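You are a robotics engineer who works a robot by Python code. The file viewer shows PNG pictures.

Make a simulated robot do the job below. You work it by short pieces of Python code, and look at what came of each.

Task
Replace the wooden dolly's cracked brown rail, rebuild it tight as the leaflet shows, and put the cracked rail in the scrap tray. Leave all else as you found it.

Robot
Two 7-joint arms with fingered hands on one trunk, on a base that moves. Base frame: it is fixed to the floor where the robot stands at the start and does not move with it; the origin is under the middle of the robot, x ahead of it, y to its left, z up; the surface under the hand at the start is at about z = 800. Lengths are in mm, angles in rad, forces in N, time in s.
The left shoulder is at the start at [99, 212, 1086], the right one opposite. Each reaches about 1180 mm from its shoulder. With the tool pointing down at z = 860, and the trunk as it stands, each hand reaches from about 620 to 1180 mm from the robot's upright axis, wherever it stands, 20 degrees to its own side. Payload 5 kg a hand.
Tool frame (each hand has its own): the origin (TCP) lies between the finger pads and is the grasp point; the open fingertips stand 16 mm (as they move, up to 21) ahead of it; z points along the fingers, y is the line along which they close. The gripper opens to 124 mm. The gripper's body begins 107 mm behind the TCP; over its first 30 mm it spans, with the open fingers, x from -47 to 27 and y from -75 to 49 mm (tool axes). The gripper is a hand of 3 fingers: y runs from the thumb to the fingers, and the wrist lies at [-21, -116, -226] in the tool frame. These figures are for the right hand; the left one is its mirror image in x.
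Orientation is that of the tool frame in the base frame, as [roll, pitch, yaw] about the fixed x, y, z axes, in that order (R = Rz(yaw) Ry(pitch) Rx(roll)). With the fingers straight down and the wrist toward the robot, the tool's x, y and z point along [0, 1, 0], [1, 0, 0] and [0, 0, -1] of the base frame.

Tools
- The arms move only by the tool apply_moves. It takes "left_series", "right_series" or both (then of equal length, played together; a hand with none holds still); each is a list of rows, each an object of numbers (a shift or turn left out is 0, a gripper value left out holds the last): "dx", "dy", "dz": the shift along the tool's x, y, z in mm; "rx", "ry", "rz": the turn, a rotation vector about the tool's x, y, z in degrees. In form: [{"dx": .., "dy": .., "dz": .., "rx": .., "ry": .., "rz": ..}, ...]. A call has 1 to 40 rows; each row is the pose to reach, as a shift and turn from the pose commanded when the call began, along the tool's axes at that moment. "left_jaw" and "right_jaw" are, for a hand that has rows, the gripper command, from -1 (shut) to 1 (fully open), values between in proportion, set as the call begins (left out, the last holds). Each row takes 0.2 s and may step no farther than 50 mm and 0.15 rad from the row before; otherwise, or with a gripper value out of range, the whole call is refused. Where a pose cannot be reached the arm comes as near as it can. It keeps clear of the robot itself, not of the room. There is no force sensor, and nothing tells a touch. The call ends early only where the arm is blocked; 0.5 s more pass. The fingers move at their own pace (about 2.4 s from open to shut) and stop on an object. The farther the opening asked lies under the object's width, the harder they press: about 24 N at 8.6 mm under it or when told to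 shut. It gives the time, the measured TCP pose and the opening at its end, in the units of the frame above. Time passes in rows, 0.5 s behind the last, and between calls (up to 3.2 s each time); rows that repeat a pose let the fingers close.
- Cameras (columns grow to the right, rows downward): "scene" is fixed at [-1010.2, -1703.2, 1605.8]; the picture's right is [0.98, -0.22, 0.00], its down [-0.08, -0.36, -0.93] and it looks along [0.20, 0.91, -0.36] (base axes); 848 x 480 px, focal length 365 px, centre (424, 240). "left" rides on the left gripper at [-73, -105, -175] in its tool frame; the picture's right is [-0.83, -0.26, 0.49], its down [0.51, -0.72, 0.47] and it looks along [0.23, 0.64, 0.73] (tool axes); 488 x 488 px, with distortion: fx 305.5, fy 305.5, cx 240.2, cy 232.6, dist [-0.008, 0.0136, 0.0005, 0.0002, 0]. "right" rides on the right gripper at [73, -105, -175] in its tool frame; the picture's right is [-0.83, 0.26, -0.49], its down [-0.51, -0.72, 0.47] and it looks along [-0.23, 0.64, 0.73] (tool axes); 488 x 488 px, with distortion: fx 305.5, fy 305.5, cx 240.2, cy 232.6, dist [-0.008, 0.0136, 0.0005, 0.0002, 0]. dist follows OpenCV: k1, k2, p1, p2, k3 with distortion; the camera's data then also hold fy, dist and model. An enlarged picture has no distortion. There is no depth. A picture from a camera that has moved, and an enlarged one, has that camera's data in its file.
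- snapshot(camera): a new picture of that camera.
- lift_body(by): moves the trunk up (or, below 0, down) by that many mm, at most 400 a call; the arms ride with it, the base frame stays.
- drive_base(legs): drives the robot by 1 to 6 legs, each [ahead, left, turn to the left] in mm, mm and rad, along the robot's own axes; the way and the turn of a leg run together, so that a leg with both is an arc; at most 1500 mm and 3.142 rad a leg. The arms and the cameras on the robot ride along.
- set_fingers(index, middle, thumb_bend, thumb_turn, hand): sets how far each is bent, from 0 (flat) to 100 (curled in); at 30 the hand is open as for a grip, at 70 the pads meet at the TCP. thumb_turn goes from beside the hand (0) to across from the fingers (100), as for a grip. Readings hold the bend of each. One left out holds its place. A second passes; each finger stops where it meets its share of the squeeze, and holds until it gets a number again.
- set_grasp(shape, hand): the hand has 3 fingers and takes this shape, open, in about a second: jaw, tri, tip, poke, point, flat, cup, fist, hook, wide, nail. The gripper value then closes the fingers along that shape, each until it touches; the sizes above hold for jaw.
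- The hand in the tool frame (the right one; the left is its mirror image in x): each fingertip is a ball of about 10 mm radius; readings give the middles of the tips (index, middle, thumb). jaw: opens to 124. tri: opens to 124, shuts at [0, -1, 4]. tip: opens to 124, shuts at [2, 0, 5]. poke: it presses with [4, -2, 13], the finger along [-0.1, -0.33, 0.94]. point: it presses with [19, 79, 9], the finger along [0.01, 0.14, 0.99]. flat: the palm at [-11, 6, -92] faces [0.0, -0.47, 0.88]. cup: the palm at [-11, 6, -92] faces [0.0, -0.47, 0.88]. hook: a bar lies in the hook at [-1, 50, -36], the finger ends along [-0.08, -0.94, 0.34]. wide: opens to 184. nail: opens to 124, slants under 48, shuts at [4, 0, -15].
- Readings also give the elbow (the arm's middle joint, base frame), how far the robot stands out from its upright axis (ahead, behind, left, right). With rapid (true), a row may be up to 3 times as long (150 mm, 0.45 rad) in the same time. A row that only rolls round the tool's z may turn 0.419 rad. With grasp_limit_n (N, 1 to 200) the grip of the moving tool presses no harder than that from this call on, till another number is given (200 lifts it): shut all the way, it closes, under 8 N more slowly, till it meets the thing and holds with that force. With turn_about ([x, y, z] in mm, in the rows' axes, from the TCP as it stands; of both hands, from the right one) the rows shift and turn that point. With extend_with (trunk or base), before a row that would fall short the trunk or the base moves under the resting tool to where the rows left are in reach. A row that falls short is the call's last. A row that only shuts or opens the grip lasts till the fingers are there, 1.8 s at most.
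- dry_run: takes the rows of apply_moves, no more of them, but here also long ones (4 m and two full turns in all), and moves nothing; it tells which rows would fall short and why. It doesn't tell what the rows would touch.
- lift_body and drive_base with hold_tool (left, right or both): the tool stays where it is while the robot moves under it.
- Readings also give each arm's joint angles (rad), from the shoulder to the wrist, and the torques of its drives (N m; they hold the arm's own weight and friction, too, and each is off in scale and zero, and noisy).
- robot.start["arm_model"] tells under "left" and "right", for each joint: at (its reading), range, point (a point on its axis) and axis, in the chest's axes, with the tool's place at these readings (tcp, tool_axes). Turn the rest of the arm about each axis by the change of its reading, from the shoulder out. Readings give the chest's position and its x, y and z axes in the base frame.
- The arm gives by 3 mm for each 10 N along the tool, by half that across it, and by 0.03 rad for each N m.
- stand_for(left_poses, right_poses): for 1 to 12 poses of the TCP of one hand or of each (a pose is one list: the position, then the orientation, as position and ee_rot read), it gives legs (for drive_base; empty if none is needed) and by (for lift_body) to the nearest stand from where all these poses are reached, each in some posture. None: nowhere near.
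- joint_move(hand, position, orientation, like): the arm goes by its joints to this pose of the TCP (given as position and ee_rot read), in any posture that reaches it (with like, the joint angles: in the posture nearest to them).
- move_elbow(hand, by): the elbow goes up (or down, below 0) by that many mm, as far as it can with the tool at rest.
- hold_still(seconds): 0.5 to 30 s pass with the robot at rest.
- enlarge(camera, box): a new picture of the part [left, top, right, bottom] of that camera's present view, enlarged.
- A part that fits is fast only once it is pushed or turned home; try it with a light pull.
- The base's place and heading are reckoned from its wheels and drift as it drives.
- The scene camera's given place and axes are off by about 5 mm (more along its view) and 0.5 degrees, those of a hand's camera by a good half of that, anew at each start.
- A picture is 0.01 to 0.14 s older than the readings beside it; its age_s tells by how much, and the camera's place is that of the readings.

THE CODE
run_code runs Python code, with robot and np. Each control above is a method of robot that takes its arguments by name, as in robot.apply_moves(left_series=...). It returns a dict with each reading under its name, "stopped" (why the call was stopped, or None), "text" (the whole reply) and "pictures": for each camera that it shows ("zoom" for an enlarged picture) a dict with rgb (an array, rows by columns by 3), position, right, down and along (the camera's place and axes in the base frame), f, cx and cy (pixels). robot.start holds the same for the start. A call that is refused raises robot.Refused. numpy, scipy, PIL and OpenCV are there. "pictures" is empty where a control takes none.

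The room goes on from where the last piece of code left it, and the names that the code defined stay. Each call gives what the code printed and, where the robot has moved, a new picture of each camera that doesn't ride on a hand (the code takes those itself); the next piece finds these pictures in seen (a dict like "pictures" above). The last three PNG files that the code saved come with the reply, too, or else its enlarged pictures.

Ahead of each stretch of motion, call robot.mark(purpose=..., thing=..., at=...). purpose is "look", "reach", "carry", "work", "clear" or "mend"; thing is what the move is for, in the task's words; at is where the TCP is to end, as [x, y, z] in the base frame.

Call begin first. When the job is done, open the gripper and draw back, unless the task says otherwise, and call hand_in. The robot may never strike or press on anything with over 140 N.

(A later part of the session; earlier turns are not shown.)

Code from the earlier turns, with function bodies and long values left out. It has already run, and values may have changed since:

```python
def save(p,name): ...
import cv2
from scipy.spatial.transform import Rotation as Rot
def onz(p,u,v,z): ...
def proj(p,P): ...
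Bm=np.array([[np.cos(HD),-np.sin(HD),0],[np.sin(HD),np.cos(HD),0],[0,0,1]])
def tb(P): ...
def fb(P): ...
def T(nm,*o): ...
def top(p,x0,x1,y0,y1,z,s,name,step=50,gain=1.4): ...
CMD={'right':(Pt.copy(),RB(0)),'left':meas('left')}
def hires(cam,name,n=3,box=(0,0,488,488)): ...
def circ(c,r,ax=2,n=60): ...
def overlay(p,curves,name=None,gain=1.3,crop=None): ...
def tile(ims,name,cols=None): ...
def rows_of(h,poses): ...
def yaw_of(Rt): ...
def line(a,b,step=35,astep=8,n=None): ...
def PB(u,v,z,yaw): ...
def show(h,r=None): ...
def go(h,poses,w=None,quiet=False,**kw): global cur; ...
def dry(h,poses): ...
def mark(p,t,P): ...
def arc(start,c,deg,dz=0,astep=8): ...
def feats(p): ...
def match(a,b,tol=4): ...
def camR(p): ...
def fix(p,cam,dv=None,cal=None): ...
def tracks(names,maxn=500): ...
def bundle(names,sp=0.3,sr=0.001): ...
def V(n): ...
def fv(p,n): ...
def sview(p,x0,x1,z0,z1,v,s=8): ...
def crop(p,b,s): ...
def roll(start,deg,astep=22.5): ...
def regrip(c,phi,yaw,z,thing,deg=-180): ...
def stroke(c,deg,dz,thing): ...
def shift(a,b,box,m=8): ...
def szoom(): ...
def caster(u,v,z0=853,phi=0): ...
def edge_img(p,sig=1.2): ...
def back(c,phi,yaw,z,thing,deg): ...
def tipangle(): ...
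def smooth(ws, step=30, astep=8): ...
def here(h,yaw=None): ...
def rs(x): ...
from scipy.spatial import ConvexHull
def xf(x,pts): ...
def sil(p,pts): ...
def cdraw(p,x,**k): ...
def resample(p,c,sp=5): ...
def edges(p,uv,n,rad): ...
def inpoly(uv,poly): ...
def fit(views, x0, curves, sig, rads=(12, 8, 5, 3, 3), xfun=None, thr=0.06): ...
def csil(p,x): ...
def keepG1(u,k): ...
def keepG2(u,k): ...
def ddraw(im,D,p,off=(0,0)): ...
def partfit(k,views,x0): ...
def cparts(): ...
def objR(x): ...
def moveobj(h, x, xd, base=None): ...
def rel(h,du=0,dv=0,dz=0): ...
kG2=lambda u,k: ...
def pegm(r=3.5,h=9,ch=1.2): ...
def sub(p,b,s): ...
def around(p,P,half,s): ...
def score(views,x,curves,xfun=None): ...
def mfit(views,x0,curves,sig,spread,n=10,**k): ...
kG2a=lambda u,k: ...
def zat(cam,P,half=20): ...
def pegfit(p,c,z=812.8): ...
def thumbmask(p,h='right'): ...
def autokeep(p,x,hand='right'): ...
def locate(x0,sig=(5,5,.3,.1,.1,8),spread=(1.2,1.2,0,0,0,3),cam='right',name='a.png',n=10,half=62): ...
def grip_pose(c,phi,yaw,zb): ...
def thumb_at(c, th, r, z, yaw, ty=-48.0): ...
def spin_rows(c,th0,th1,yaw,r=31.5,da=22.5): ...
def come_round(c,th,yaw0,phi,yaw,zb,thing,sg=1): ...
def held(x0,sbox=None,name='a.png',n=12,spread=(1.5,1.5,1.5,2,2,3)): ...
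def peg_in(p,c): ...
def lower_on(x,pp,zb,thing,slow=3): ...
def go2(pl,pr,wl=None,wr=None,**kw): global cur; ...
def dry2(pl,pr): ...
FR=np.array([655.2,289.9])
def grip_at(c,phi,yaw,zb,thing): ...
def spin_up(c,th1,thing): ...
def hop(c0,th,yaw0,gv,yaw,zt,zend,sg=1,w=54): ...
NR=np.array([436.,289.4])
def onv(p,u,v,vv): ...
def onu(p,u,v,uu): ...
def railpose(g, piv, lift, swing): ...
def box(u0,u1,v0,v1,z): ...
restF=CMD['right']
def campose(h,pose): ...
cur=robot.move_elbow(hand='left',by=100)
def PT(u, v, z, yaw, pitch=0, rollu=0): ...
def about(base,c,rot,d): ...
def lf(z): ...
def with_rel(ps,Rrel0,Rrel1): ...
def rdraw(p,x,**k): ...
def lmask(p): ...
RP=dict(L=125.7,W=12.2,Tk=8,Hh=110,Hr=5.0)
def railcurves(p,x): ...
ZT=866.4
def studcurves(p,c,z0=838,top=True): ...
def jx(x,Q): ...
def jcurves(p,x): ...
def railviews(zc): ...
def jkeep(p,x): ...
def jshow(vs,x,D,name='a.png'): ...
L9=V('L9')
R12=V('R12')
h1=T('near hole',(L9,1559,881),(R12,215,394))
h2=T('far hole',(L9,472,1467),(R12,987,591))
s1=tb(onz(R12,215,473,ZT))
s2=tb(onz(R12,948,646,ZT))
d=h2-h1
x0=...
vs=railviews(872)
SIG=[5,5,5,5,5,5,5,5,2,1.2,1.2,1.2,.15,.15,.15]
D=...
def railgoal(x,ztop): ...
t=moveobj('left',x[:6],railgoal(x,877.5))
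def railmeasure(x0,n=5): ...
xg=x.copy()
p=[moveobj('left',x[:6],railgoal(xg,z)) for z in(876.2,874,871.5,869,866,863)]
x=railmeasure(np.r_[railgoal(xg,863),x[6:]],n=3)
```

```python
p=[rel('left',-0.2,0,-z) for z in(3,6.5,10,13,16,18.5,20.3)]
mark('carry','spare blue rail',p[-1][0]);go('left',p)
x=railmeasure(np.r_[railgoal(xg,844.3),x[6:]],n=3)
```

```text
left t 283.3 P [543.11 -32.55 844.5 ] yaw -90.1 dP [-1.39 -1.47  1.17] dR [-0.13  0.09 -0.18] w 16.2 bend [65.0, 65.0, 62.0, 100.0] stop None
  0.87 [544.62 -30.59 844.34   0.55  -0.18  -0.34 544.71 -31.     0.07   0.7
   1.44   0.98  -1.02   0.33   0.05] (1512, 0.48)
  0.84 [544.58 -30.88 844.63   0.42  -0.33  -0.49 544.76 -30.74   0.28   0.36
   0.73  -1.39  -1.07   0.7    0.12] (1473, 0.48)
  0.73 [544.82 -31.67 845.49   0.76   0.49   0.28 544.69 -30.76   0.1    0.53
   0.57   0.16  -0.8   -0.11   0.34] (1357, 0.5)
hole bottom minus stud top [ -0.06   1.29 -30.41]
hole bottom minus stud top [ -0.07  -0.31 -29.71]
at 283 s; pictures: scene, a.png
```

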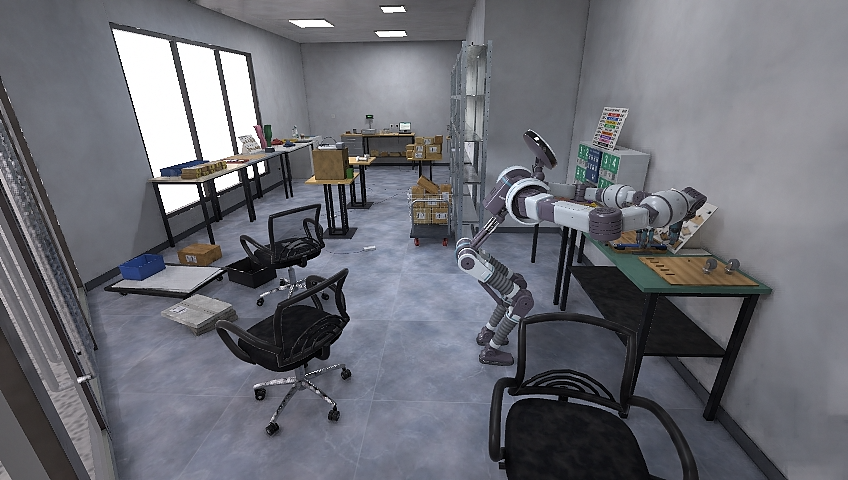

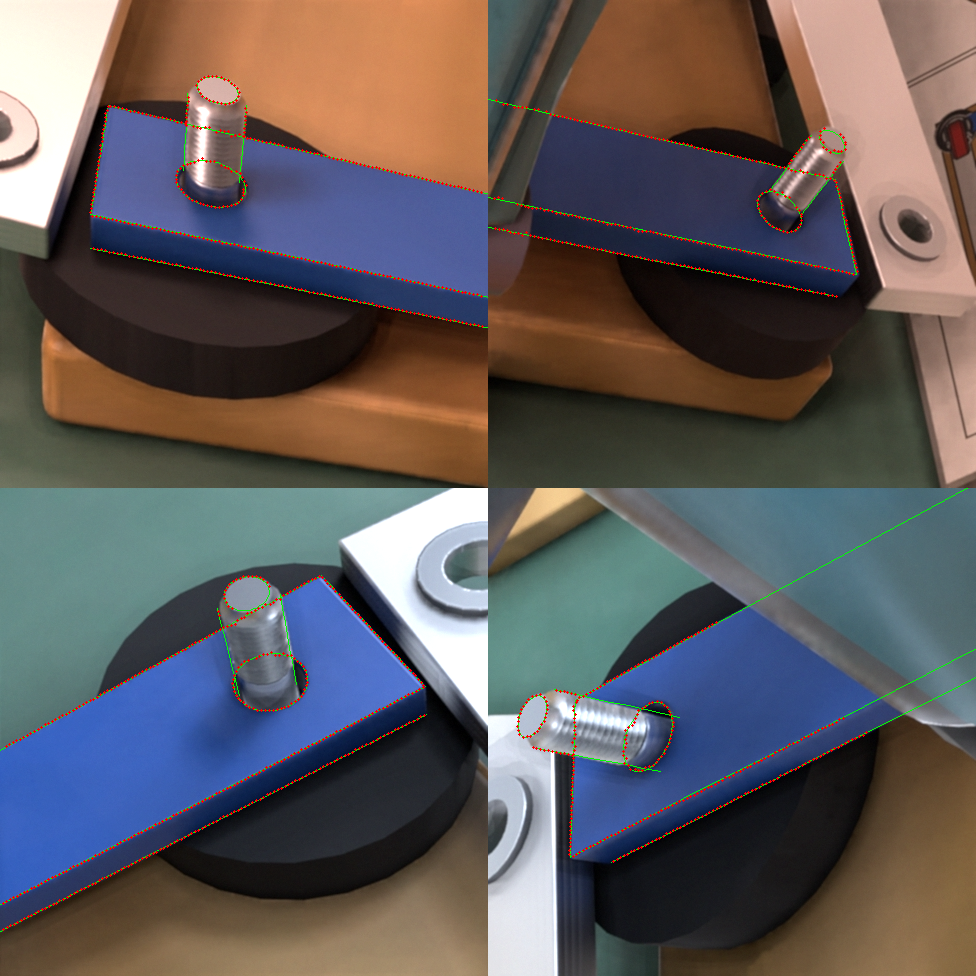

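```python
a=CMD['left'];mark('clear','spare blue rail',rel('left',0,0,45)[0])
go('left',[a,a]+line(a,rel('left',0,0,45),step=15),w=42)
sl=here('left',-90);s=here('right',60)
pl=smooth([sl,(545,0,960,-90),(535,200,1010,-85),(480,560,1010,-70)],step=38)
rv_=tb(restF[0])
pr=[CMD['right']]*6+smooth([s,(620,-60,965,25),(rv_[0]-8,rv_[1]-5,925,7),(rv_[0]-2,rv_[1],900,5.6),(rv_[0]-1,rv_[1],878,5.6)],step=32)
print(len(pl),len(pr))
if dry2(pl,pr):
    mark('reach','far silver rail',restF[0]);go2(pl,pr,wr=38)
    Rq=fix(hires('right','R13',4),'right');top(Rq,600,760,-70,290,844.5,3,'b.png',step=20,gain=1.2)
    save(zat('scene',[680,0,850],10),'a.png')
```

```text
left t 285.8 P [543.62 -32.92 886.3 ] yaw -90.2 dP [-0.87 -1.84 -2.03] dR [-0.13  0.09 -0.29] w 41.6 bend [56.0, 56.0, 56.0, 100.0] stop None
17 19
every row is in reach
left fingertips at the last pose, as now bent (base frame): [[606.0, 380.0, 1004.0], [629.0, 382.0, 1004.0], [609.0, 443.0, 1005.0]]
right fingertips at the last pose, as now bent (base frame): [[705.0, -87.0, 873.0], [700.0, -110.0, 873.0], [645.0, -86.0, 875.0]]
left t 290.1 P [ 479.89  560.17 1010.6 ] yaw -70.5 dP [-0.11  0.17  0.6 ] dR [-0.03 -0.01 -0.46] w 41.6 bend [56.0, 56.0, 56.0, 100.0] stop None
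right t 290.1 P [673.7   92.71 878.4 ] yaw 5.8 dP [-1.06  1.75  0.4 ] dR [0.16 0.11 0.2 ] w 38.7 bend [57.0, 58.0, 57.0, 100.0] stop None
at 290 s; pictures: scene, b.png, a.png
```

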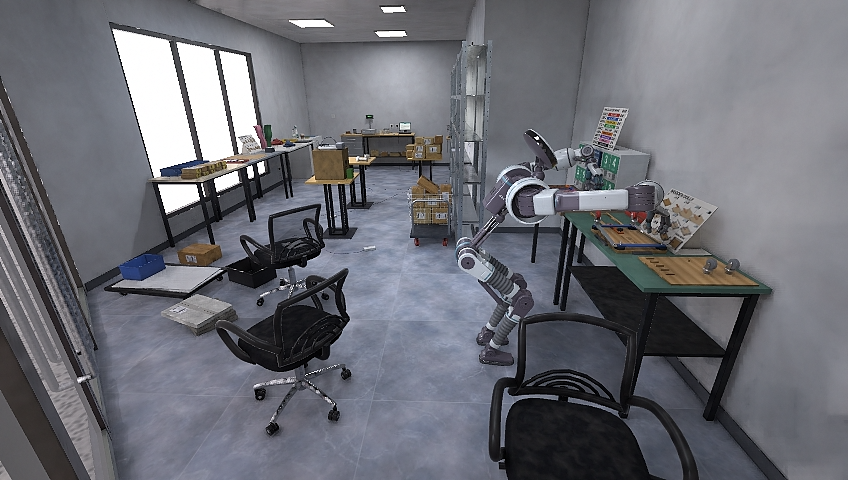

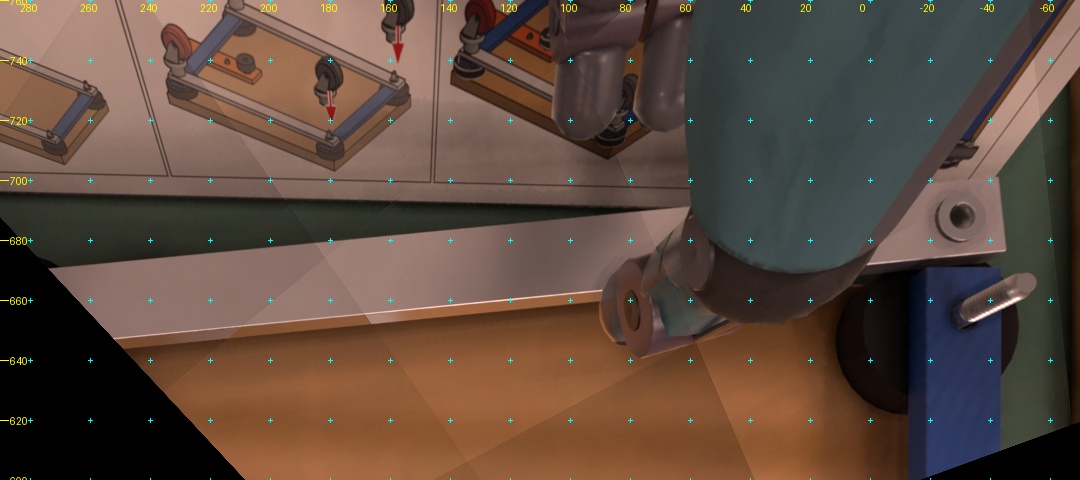

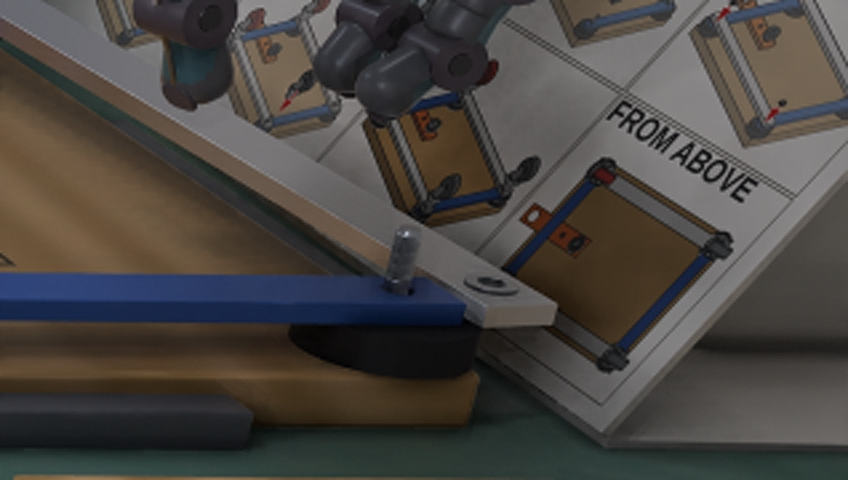

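```python
def railpose(g,piv,lift,swing):
    pv=piv[1]+(12 if lift>=0 else -12);al=-np.arctan(lift/(pv+31));c=fb([piv[0],pv,844.3])
    Q=Bm@Rot.from_euler('x',al).as_matrix()@Bm.T;P=c+Q@(g[0]-c);Rt=Q@g[1]
    c=fb([piv[0],piv[1],0]);Q=Rot.from_euler('z',np.arcsin(swing/320)).as_matrix()
    return (c+Q@(P-c),Q@Rt)
gF=PB(656.0,90,851.7,0);g=railpose(gF,FR,-8.1,32);print(tb(g[0]))
mark('reach','far silver rail',g[0])
go('right',line(CMD['right'],g,step=10),quiet=True)
go('right',[g],w=0);print(cur['right_fingertips'])
if 17<cur['right_gripper_width']<26:
    p=[railpose(gF,FR,l,s) for l,s in[(-5,32),(0,32.3),(6,32),(13,29),(20,24),(25,18),(27,12),(27,6),(27,2),(27,0)]]
    mark('carry','far silver rail',gF[0]);go('right',p);print(cur['right_fingertips'])
qs=zat('scene',[656,-31,865],6);qr=zat('right',[656,-31,866],42);ql=zat('left',[656,-31,866],25)
tile([overlay(qr,[],gain=1.8),overlay(ql,[],gain=1.5)],'b.png');save(qs,'a.png')
```

```text
[676.    90.95 846.77]
right t 292.6 P [676.74  91.47 847.2 ] yaw 5.9 dP [0.74 0.51 0.43] dR [-0.24 -0.06  0.12] w 23.0 bend [65.0, 64.0, 61.0, 100.0] stop None
[[9.0, 17.4, 5.0], [-15.0, 18.8, 4.9], [-0.5, -25.6, 3.5]]
right t 295.0 P [656.63  91.44 869.6 ] yaw -0.2 dP [0.63 0.15 0.79] dR [-0.   -0.03 -0.21] w 19.1 bend [66.0, 65.0, 62.0, 100.0] stop None
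[[8.7, 16.2, 4.6], [-16.7, 16.7, 4.6], [-0.6, -23.0, 3.1]]
at 295 s; pictures: scene, b.png, a.png
```

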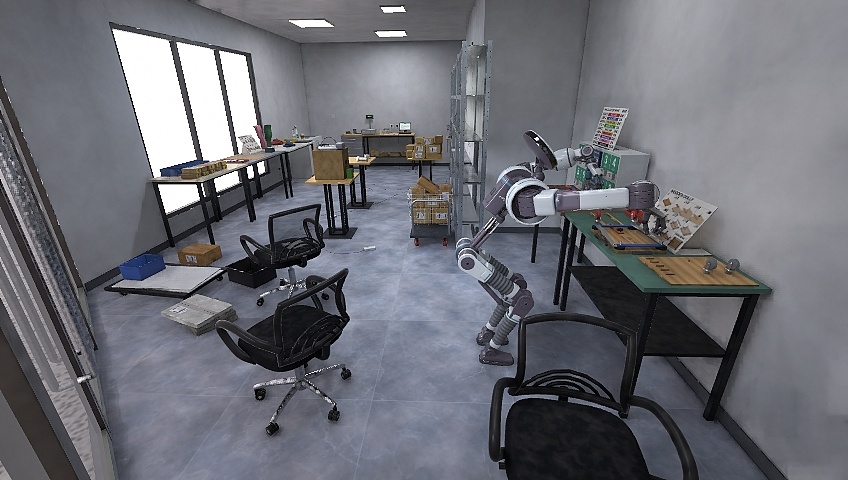

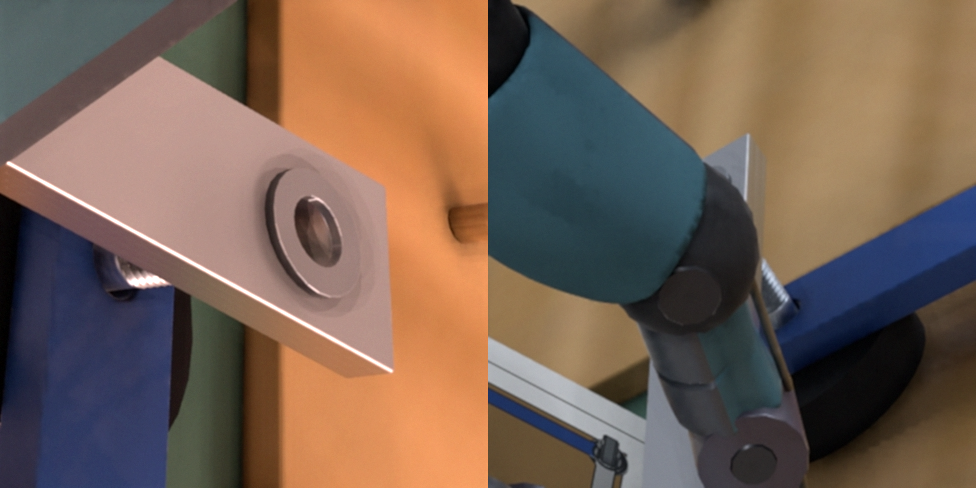

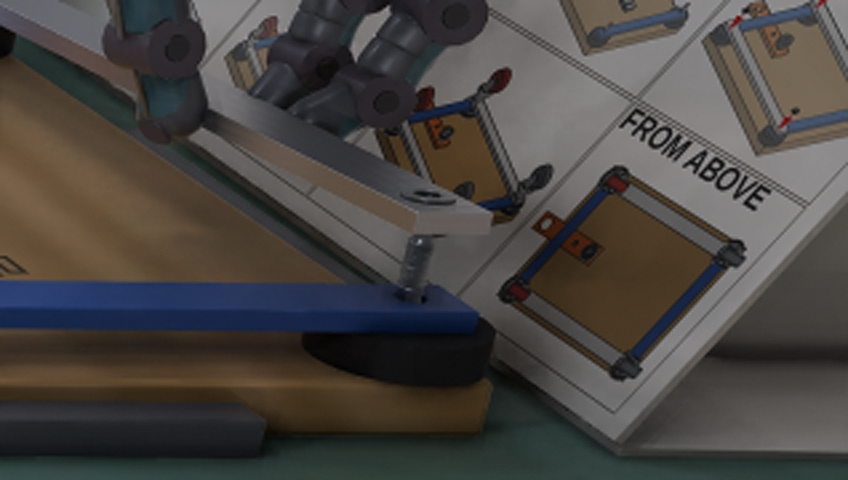

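```python
# x: hole top centre (3), roll about v, tilt, yaw ; washer du,dv ; per-view shifts
def sx(x,Q):
    idn=np.round(Q[:,2]/1000).astype(int);Q=Q-np.outer(idn,[0,0,1000.]);i=idn[0];k=i%10;v=i//10
    if k==0: W=xf(x[:6],Q)
    elif k==1: W=xf(x[:6],Q+[x[6],x[7],0])
    else: W=Q+np.array([*SC,ZT])
    return W+x[8+3*v:11+3*v]
def scurves(p,x):
    v=p['vi'];W=12.2;E=-15.5;cam=objR(x).T@(tb(p['position'])-np.array(x[:3]));su=np.sign(cam[0]);ln=lambda a,b:np.linspace(a,b,10)
    cs=[ln([W,E,0],[W,45,0]),ln([-W,E,0],[-W,45,0]),ln([-W,E,0],[W,E,0]),ln([su*W,E,-8],[su*W,45,-8])]
    if cam[1]<0: cs+=[ln([-W,E,-8],[W,E,-8]),ln([-su*W,E,-8],[-su*W,E,0])]
    else: cs+=[ln([su*W,E,-8],[su*W,E,0])]*2
    cs=[c+[0,0,10000*v] for c in cs]+[c+[0,0,10000*v+1000] for c in(circ([0,0,1.6],8),circ([0,0,1.6],4.25))]
    cs+=[c+[0,0,10000*v+2000] for c in studcurves(p,SC,z0=846)]
    cs+=[circ([*(BH-SC),844.3-ZT],5)+[0,0,10000*v+2000]]
    return cs
def skeep(p,x,mask=None):
    bx=np.array([[a*12.2,b,c] for a in(-1,1) for b in(-15.5,120) for c in(0,-8)]);uv=proj(p,(xf(x[:6],bx)+x[8+3*p['vi']:11+3*p['vi']])@Bm.T);hl=uv[ConvexHull(uv).vertices].astype(np.float32)
    def keep(u,k):
        ok=~inpoly(u,mask) if mask is not None else np.ones(len(u),bool)
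        if k>=8: ok&=np.array([cv2.pointPolygonTest(hl,(float(a),float(b)),True)<-3 for a,b in u])
        if k==11: ok&=False
        return ok
    return keep
SC=np.array([654.7,-30.8]);BH=SC.copy()
qr['vi']=0;ql['vi']=1;qs['vi']=2
w0=T('washer',(qr,319,232),(qs,428,195));T('corner',(qr,393,371),(qs,416,212),(ql,262,135))
print('scene stud top px',proj(qs,fb([*SC,ZT])),'right stud base',proj(qr,fb([*SC,844.3])),'left',proj(ql,fb([*SC,844.3])))
x0=np.r_[w0-[0,0,1.6],-4.6,0,0,0,0,np.zeros(9)];x0[2]+=0.7;x0[16]=-1.4
tile([overlay(p,[sx(x0,c) for c in scurves(p,x0)],gain=1.6,crop=cr) for p,cr in((qr,None),(ql,None),(qs,(200,0,688,480)))],'a.png')
```

```text
washer [655.21 -28.54 880.  ] [0.1, 0.1]
corner [643.06 -43.96 879.84] [0.5, 0.2, 0.5]
scene stud top px [[420.55 235.36]] right stud base [[120.15 267.49]] left [[298.08 316.35]]
at 295 s; pictures: a.png
```

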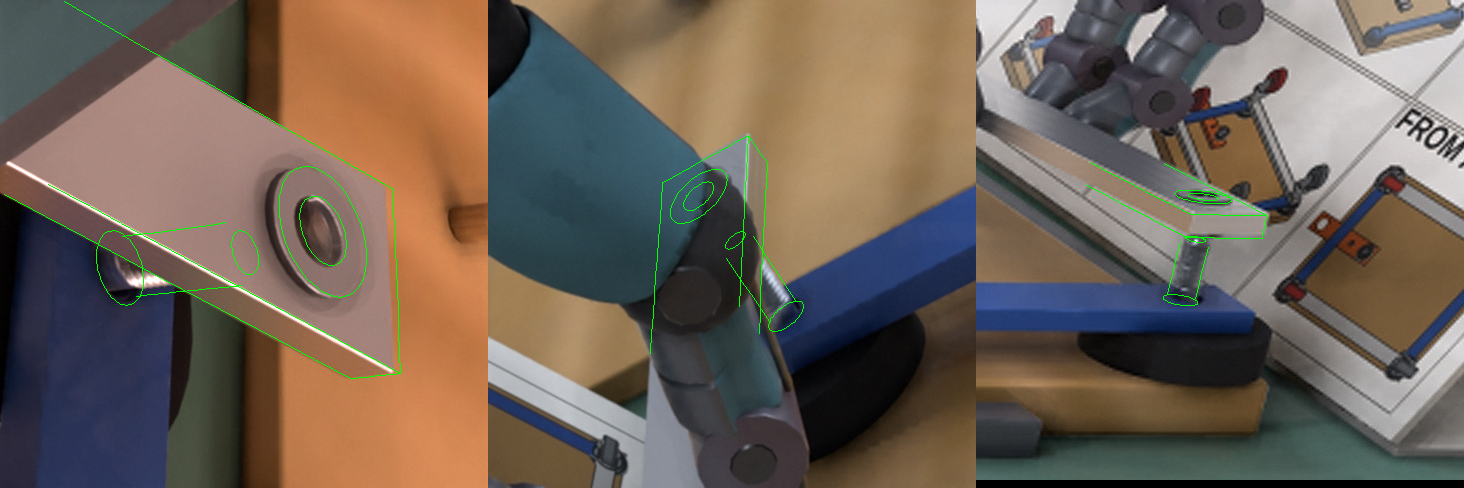

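```python
def sh(pose,du=0,dv=0,dz=0): return (pose[0]+fb([du,dv,dz]),pose[1])
p=[sh(railpose(gF,FR,l,-0.5),dv=-0.8) for l in(25,22.5,20,17.5,15,12.5,10,7)]
mark('carry','far silver rail',gF[0]);go('right',p)
qs=zat('scene',[656,-31,865],6);qr=zat('right',[656,-31,860],42)
tile([overlay(qr,[],gain=1.8),overlay(qs,[],gain=1.5,crop=(200,0,688,480))],'a.png')
```

```text
right t 296.9 P [654.95  89.63 865.6 ] yaw -0.2 dP [-0.74  0.23  9.45] dR [-0.06 -0.43 -0.06] w 19.9 bend [66.0, 66.0, 62.0, 100.0] stop None
at 297 s; pictures: scene, a.png
```

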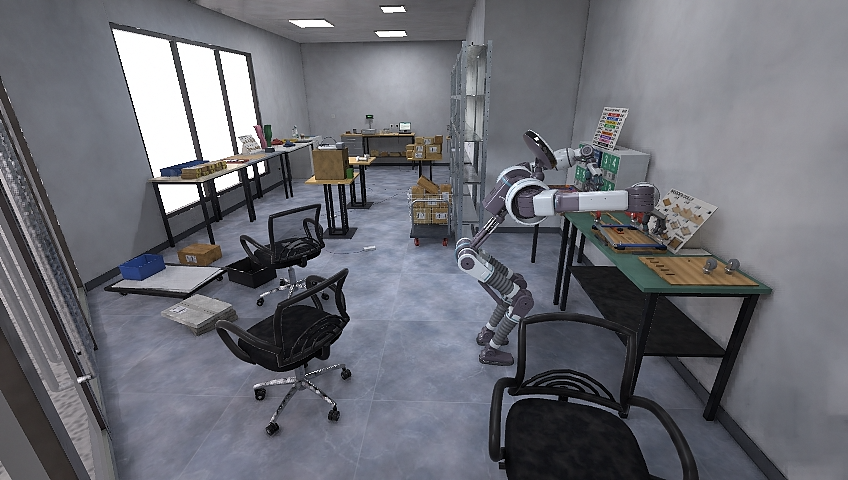

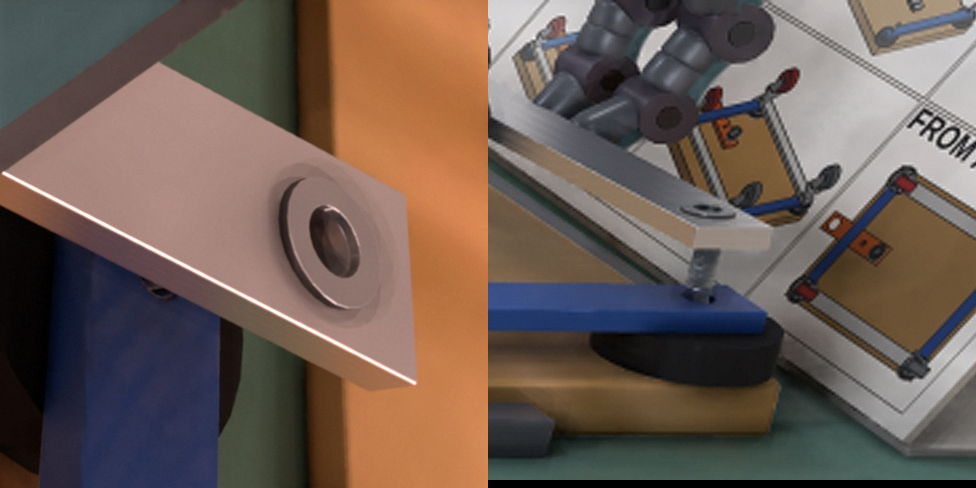

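```python
ql=zat('left',[656,-31,866],25);qr['vi']=0;ql['vi']=1;qs['vi']=2
w0=T('washer',(qr,334,241),(qs,420,209));T('corner',(qr,415,383),(qs,407,227))
SSIG=[4,4,4,3,4,3,1,1]+[.7]*3+[1]*3+[1]*3
x0=np.r_[w0-[0,0,1.6],-3.9,0,0,0,0,np.zeros(9)]
mR=[(-10,-10),(260,-10),(165,65),(-10,185)];mL=[(-10,-10),(120,-10),(230,160),(275,250),(285,330),(330,480),(-10,480)]
vsS=[(qr,mR),(ql,mL),(qs,[(150,0),(345,0),(345,150),(150,150)])]
def sfit(vsS,x0,n=6):
    x,D=mfit([(p,skeep(p,x0,m)) for p,m in vsS],x0,scurves,SSIG,np.array([.4,.4,.4,.3,.7,.3,.2,.2]+[.3]*9),n=n,rads=(10,7,5,3,3),xfun=sx,thr=0.04)
    tile([ddraw(overlay(p,[sx(x,c) for c in scurves(p,x)],gain=1.6),D,p).crop((200,0,688,480) if p['vi']==2 else (0,0,488,488)) for p,m in vsS],'a.png')
    print('hole bottom - stud top',xf(x[:6],np.array([[0,0,-8.]]))[0]-[*SC,ZT],'washer off hole',x[6:8]);return x
xs=sfit(vsS,x0)
```

```text
washer [653.37 -29.61 875.57] [0.3, 0.3]
corner [641.4  -44.61 874.92] [0.3, 0.3]
  0.88 [653.48 -28.79 874.33  -3.51  -1.52   0.26  -0.18  -0.14  -0.08  -0.12
   0.34   0.67   0.18   0.57   0.08  -0.93  -0.08] (768, 0.49)
  0.88 [653.81 -28.35 874.44  -3.53  -1.5    0.25  -0.19  -0.15  -0.43  -0.52
   0.26   0.29  -0.13   0.54   0.17  -0.69  -0.45] (771, 0.49)
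  0.88 [653.01 -29.32 874.74  -3.46  -1.59   0.29  -0.18  -0.11   0.46   0.25
  -0.18   1.3    0.33   0.02   0.57  -0.2   -0.55] (769, 0.48)
hole bottom - stud top [-1.01  1.52 -0.05] washer off hole [-0.18 -0.14]
at 297 s; pictures: a.png
```

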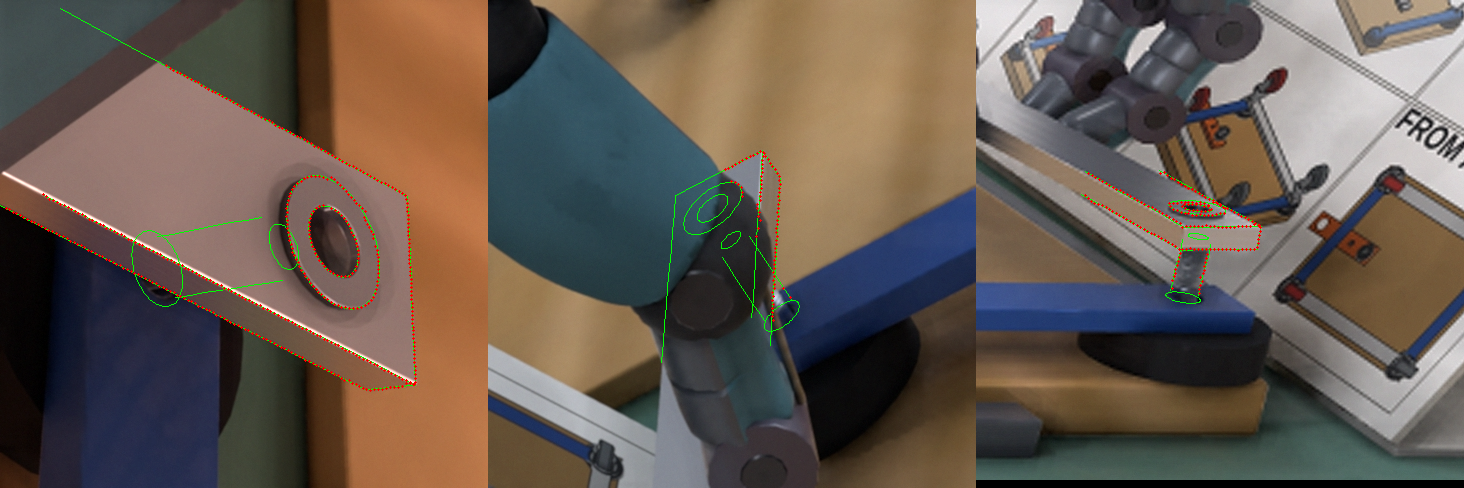

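```python
p=[sh(railpose(gF,FR,l,s),dv=dv) for l,s,dv in[(16,-0.5,-0.8),(22.5,-0.3,-1.0),(23.5,0.1,-2.2)]]
mark('mend','far silver rail',gF[0]);go('right',p)
def sviews(c,zc=864):
    qs=zat('scene',[*c,865],6);qr=zat('right',[*c,zc],42);ql=zat('left',[*c,866],25);qr['vi']=0;ql['vi']=1;qs['vi']=2;return qr,ql,qs
qr,ql,qs=sviews([656,-31],860)
x0=xs.copy();x0[:3]+=[1,-1,1];x0[4]=0;x0[8:]=0
xs=sfit([(qr,mR),(ql,mL),(qs,vsS[2][1])],x0)
```

```text
right t 297.8 P [656.42  89.93 867.1 ] yaw -0.2 dP [0.36 1.08 0.5 ] dR [ 0.03 -0.09 -0.23] w 20.0 bend [66.0, 66.0, 62.0, 100.0] stop None
  0.85 [653.9  -29.46 876.48  -3.87  -1.28   0.34  -0.18  -0.15   0.11   0.11
   0.19   1.31   0.22   0.25   0.33  -0.42  -0.67] (743, 0.48)
  0.85 [654.04 -29.3  876.63  -3.91  -1.28   0.32  -0.19  -0.15  -0.02  -0.05
   0.04   1.22   0.34   0.02   0.29  -0.52  -0.84] (743, 0.5)
  0.85 [653.9  -29.52 876.49  -3.91  -1.27   0.31  -0.18  -0.17   0.1    0.21
   0.21   1.26   0.34   0.31   0.36  -0.39  -0.66] (742, 0.49)
hole bottom - stud top [-0.62  0.8   2.1 ] washer off hole [-0.18 -0.15]
at 298 s; pictures: scene, a.png
```

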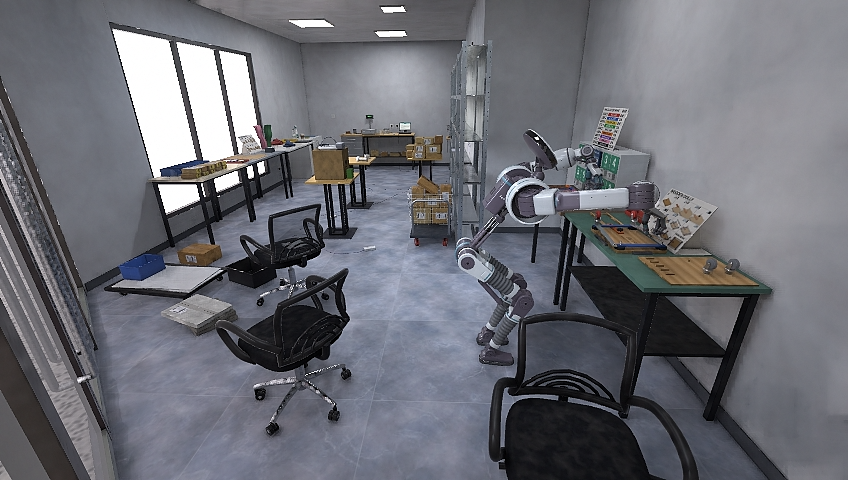

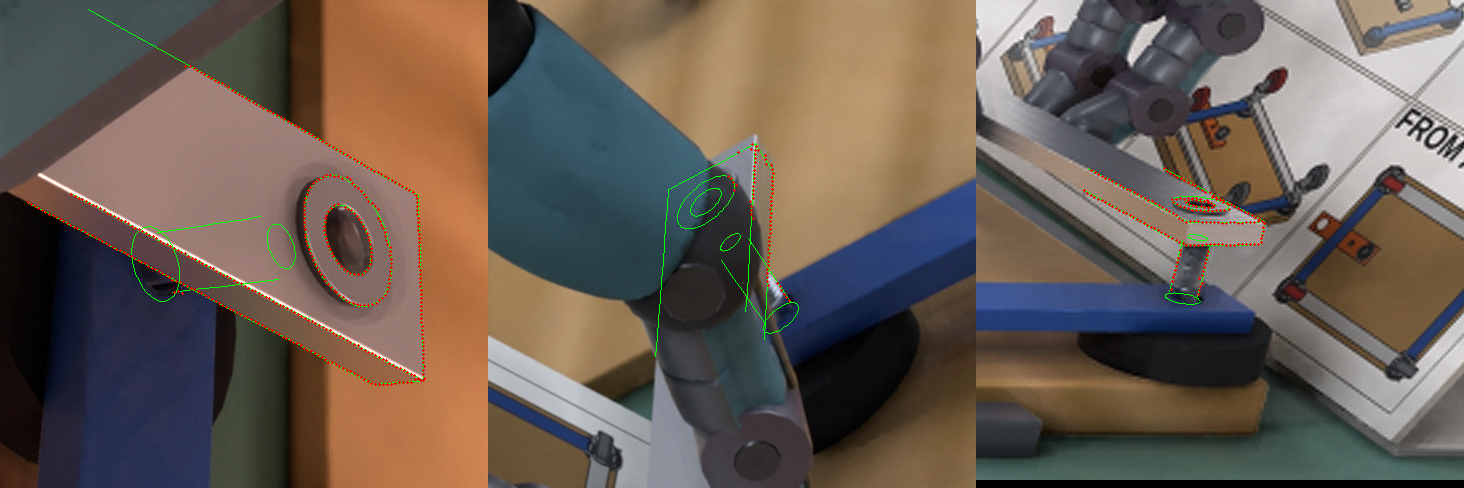

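```python
p=[sh(railpose(gF,FR,l,0.8),dv=-2.7) for l in(23,21,19,17,15.5)]
mark('mend','far silver rail',gF[0]);go('right',p)
qr,ql,qs=sviews([656,-31],860)
tile([overlay(qr,[],gain=1.8),overlay(qs,[],gain=1.5,crop=(200,0,688,480))],'a.png')
```

```text
right t 298.9 P [655.82  89.46 862.5 ] yaw 0.2 dP [-0.68  1.58  0.95] dR [-0.2  -0.15  0.05] w 19.1 bend [66.0, 65.0, 62.0, 100.0] stop None
at 299 s; pictures: scene, a.png
```

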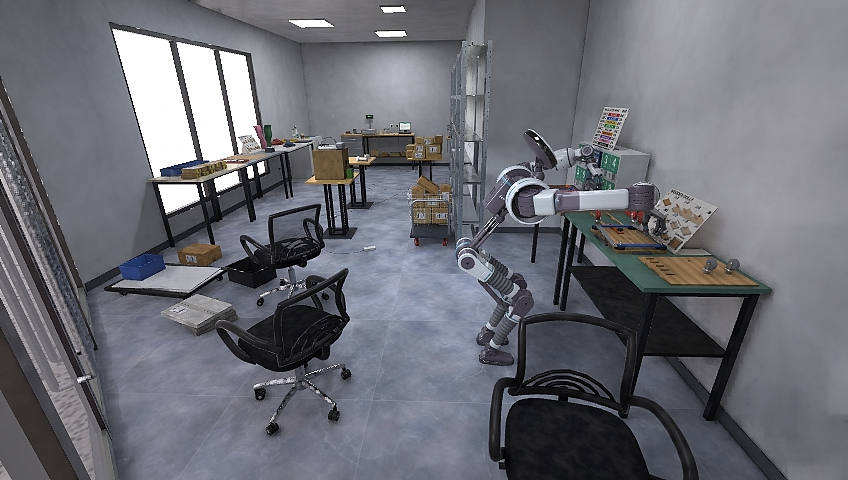

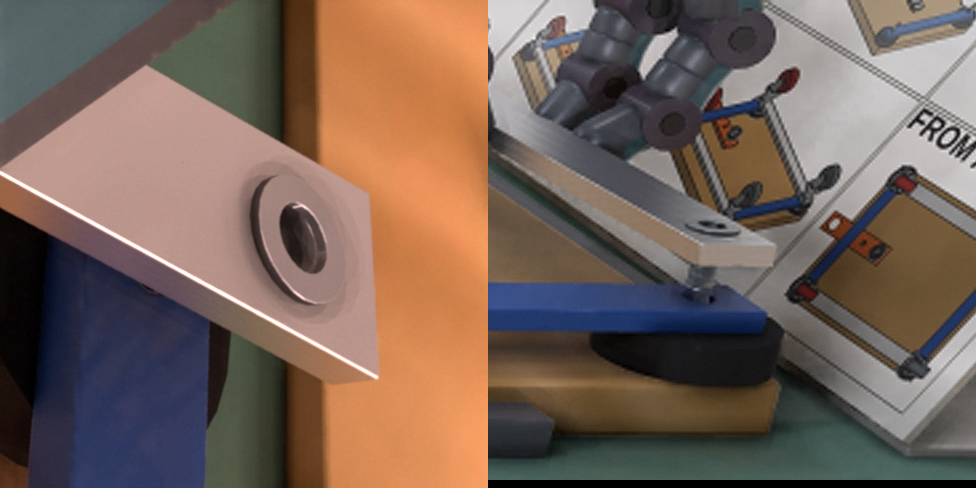

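```python
x0=xs.copy();x0[:3]+=[1,-0.6,-7.5];x0[3]=-2.8;x0[8:]=0
xs=sfit([(qr,mR),(ql,mL),(qs,vsS[2][1])],x0)
print('washer centre - stud',xf(xs[:6],np.array([[xs[6],xs[7],0.]]))[0]-[*SC,ZT])
save(zat('right',[655,-31,869],16),'b.png')
```

```text
0.86 [655.3  -30.02 868.91  -2.53  -0.6    0.37  -0.19  -0.19   0.19  -0.23
  -0.61   1.18   0.06   0.96   0.45  -0.09  -0.4 ] (719, 0.47)
  0.85 [655.12 -30.12 868.58  -2.63  -0.61   0.31  -0.19  -0.23   0.41  -0.16
  -0.32   1.48   0.11   1.15   0.43  -0.32   0.1 ] (719, 0.49)
  0.85 [655.38 -29.96 868.77  -2.54  -0.6    0.36  -0.19  -0.2    0.12  -0.27
  -0.46   1.36  -0.45   0.8    0.36  -0.15  -0.25] (721, 0.49)
hole bottom - stud top [ 0.69  0.43 -5.48] washer off hole [-0.19 -0.19]
washer centre - stud [0.42 0.59 2.52]
at 299 s; pictures: a.png, b.png
```

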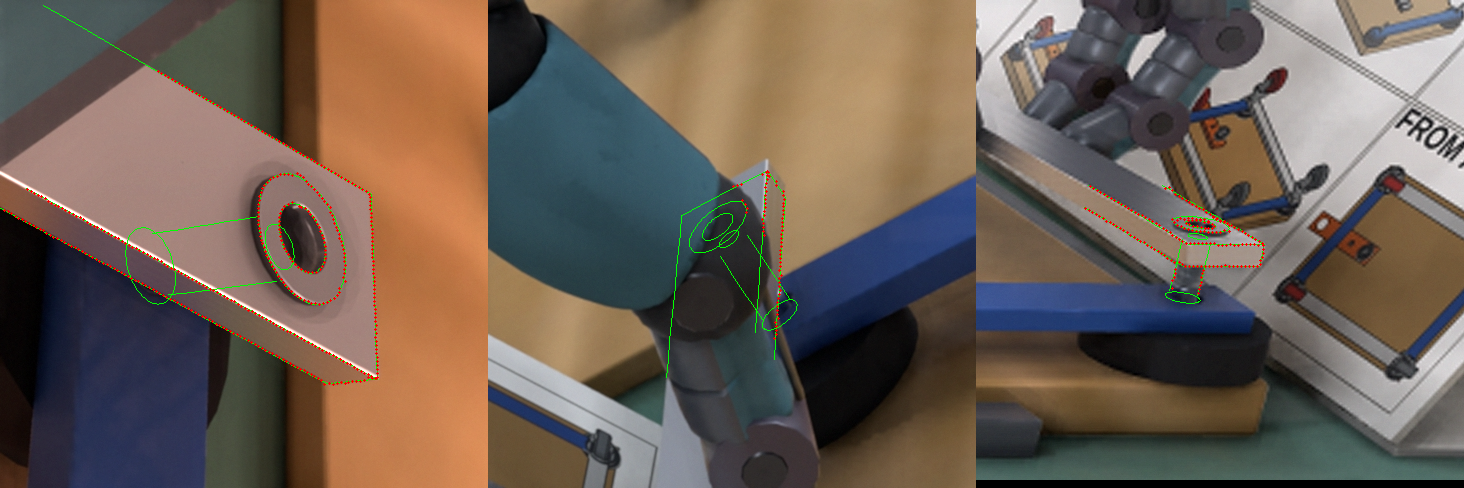

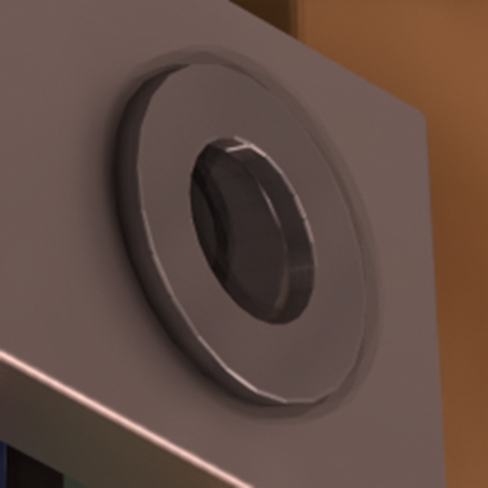

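```python
p=[sh(railpose(gF,FR,l,0.45),dv=-2.8) for l in(14.3,13,11.7,10.3,8.5)]
mark('carry','far silver rail',gF[0]);go('right',p)
save(zat('right',[655,-31,863],22),'b.png');save(zat('scene',[656,-31,865],6),'a.png')
```

```text
right t 300.2 P [658.03  88.61 856.3 ] yaw 0.1 dP [ 1.74  1.15 -0.81] dR [-0.14 -0.03 -0.01] w 19.6 bend [66.0, 65.0, 62.0, 100.0] stop None
at 300 s; pictures: scene, b.png, a.png
```

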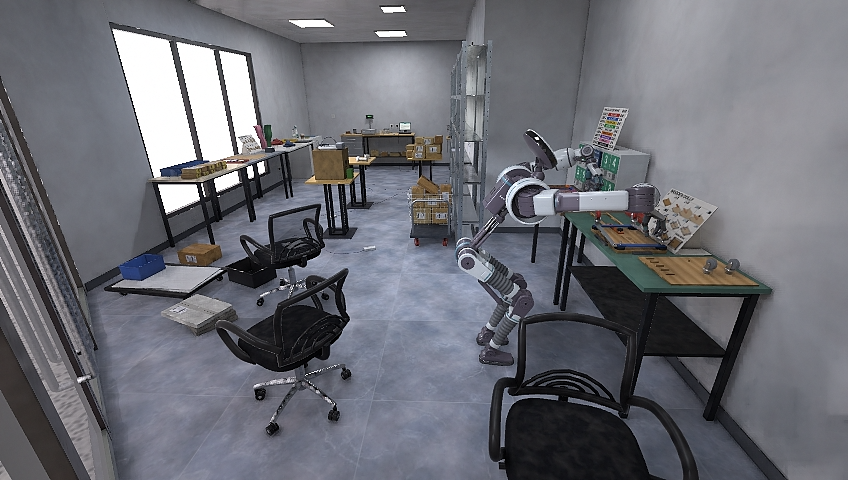

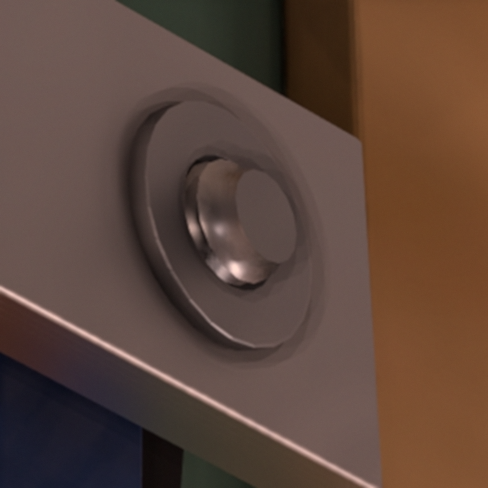

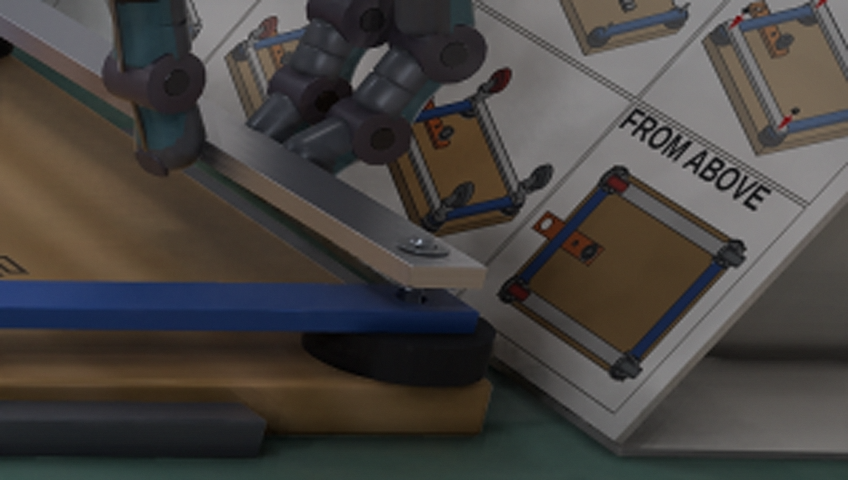

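```python
p=[sh(railpose(gF,FR,l,0.45),dv=dv) for l,dv in[(6,-2.7),(3,-2.5),(0.5,-2.3),(-1.5,-2.1)]]
mark('carry','far silver rail',gF[0]);go('right',p)
a=CMD['right'];mark('clear','far silver rail',rel('right',0,0,30)[0])
go('right',[a,a]+line(a,rel('right',0,0,24),step=8),w=40)
save(zat('right',[655,-31,856],30),'c.png')
gN=PB(435.6,60,851.7,0);g=railpose(gN,NR,-8.1,-32);gv=tb(g[0]);s=here('right',0)
p=smooth([s,(s[0]-8,s[1],905,0),(gv[0]+15,gv[1],910,-5),(gv[0],gv[1],895,-5.7),(gv[0],gv[1],878,-5.7)],step=32)
mark('reach','near silver rail',g[0]);go('right',p)
Rq=fix(hires('right','R14',4,box=(0,122,488,488)),'right');top(Rq,360,480,-70,290,846.5,3,'b.png',step=20,gain=1.2)
save(zat('scene',[420,0,850],10),'a.png');print(gv)
```

```text
right t 301.2 P [656.86  87.56 851.4 ] yaw -0.2 dP [ 0.58 -0.3   0.61] dR [-0.34  0.03 -0.24] w 19.6 bend [66.0, 65.0, 62.0, 100.0] stop None
right t 303.7 P [655.4   87.58 874.  ] yaw -0.1 dP [-0.88 -0.29 -0.79] dR [ 0.07  0.03 -0.18] w 42.4 bend [57.0, 57.0, 56.0, 100.0] stop None
right t 305.9 P [411.82  60.72 877.  ] yaw -5.5 dP [-0.83 -0.35 -1.  ] dR [ 0.22 -0.06  0.21] w 42.4 bend [57.0, 57.0, 56.0, 100.0] stop None
[412.65  61.07 845.99]
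at 306 s; pictures: scene, c.png, b.png, a.png
```

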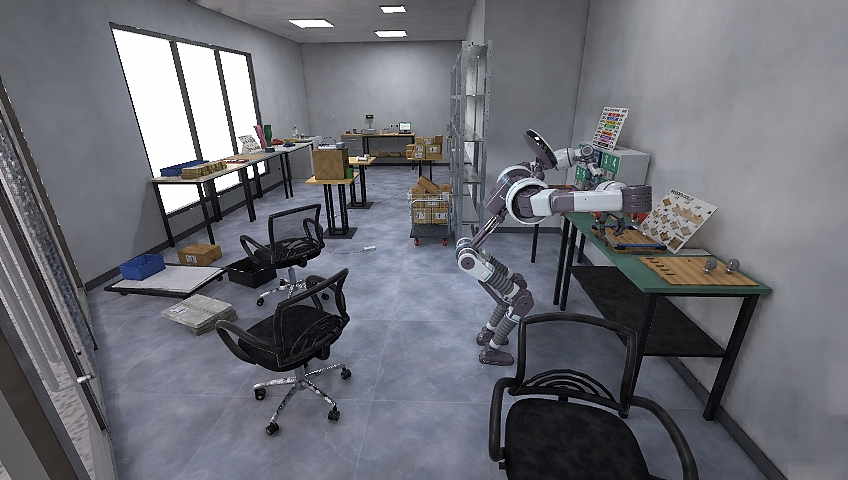

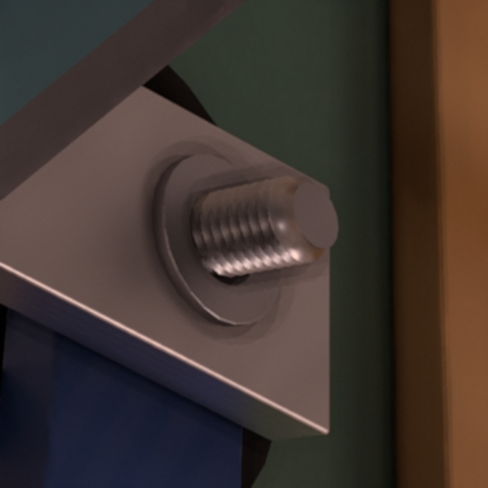

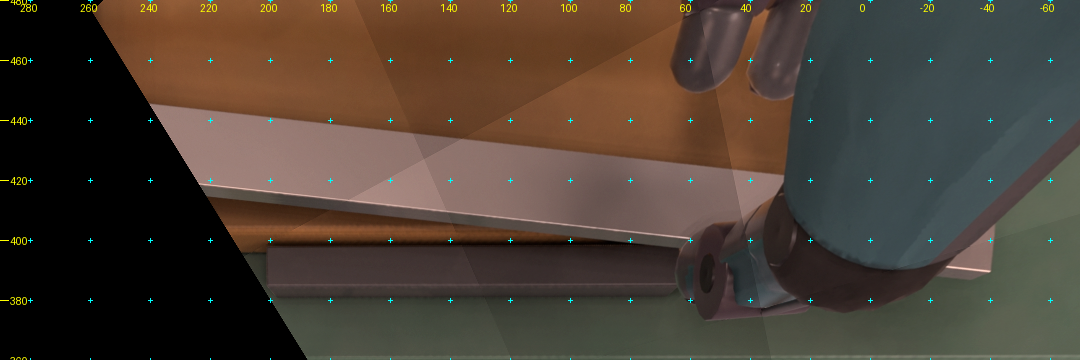

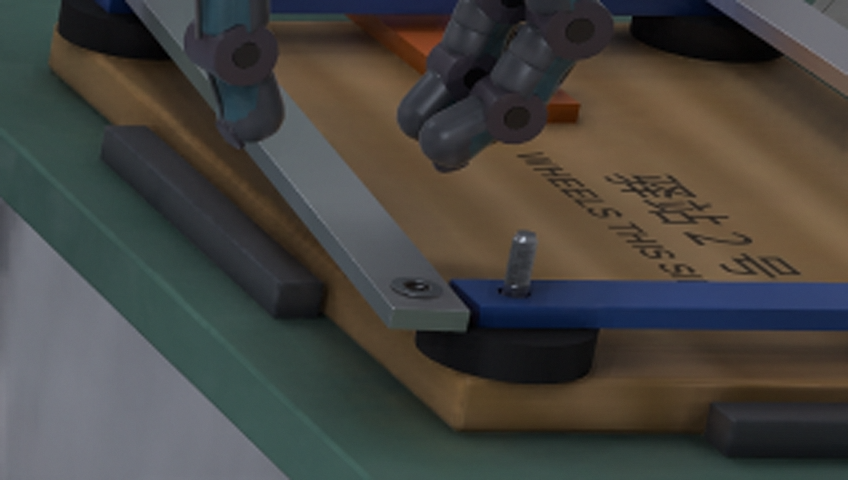

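```python
gN=PB(436.6,60,851.7,0);g=railpose(gN,NR,-8.1,-32)
mark('reach','near silver rail',g[0])
go('right',line(CMD['right'],g,step=10),quiet=True)
go('right',[g],w=0);print(cur['right_fingertips'])
if 17<cur['right_gripper_width']<26:
    p=[sh(railpose(gN,NR,l,s),dv=dv) for l,s,dv in[(-5,-32,0),(0,-32.3,0),(6,-32,0),(13,-29,0),(20,-24,-.3),(25,-18,-.6),(26.5,-12,-1),(26.5,-6,-1.3),(26,-2,-1.5),(25.5,0,-1.5)]]
    mark('carry','near silver rail',gN[0]);go('right',p);print(cur['right_fingertips'])
SC=np.array([434.7,-31.0]);BH=SC.copy()
qr,ql,qs=sviews([435,-31],864)
x0=np.r_[435,-29.5,878,-4.3,0,0,0,0,np.zeros(9)]
tile([overlay(p,[sx(x0,c) for c in scurves(p,x0)],gain=1.6,crop=cr) for p,cr in((qr,None),(ql,None),(qs,(200,0,688,480)))],'a.png')
```

```text
right t 308.5 P [413.32  60.92 847.4 ] yaw -5.8 dP [-0.32 -0.05  1.41] dR [-0.16 -0.25 -0.1 ] w 22.1 bend [65.0, 65.0, 61.0, 100.0] stop None
[[8.0, 17.1, 3.8], [-14.0, 18.0, 5.5], [-0.3, -23.1, 3.6]]
right t 310.8 P [436.5   59.61 869.7 ] yaw -0.3 dP [-0.1  -0.16 -0.44] dR [-0.25  0.03 -0.28] w 19.9 bend [66.0, 65.0, 62.0, 100.0] stop None
[[9.4, 17.0, 4.0], [-16.5, 18.1, 5.5], [0.1, -22.6, 2.7]]
at 311 s; pictures: scene, a.png
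```

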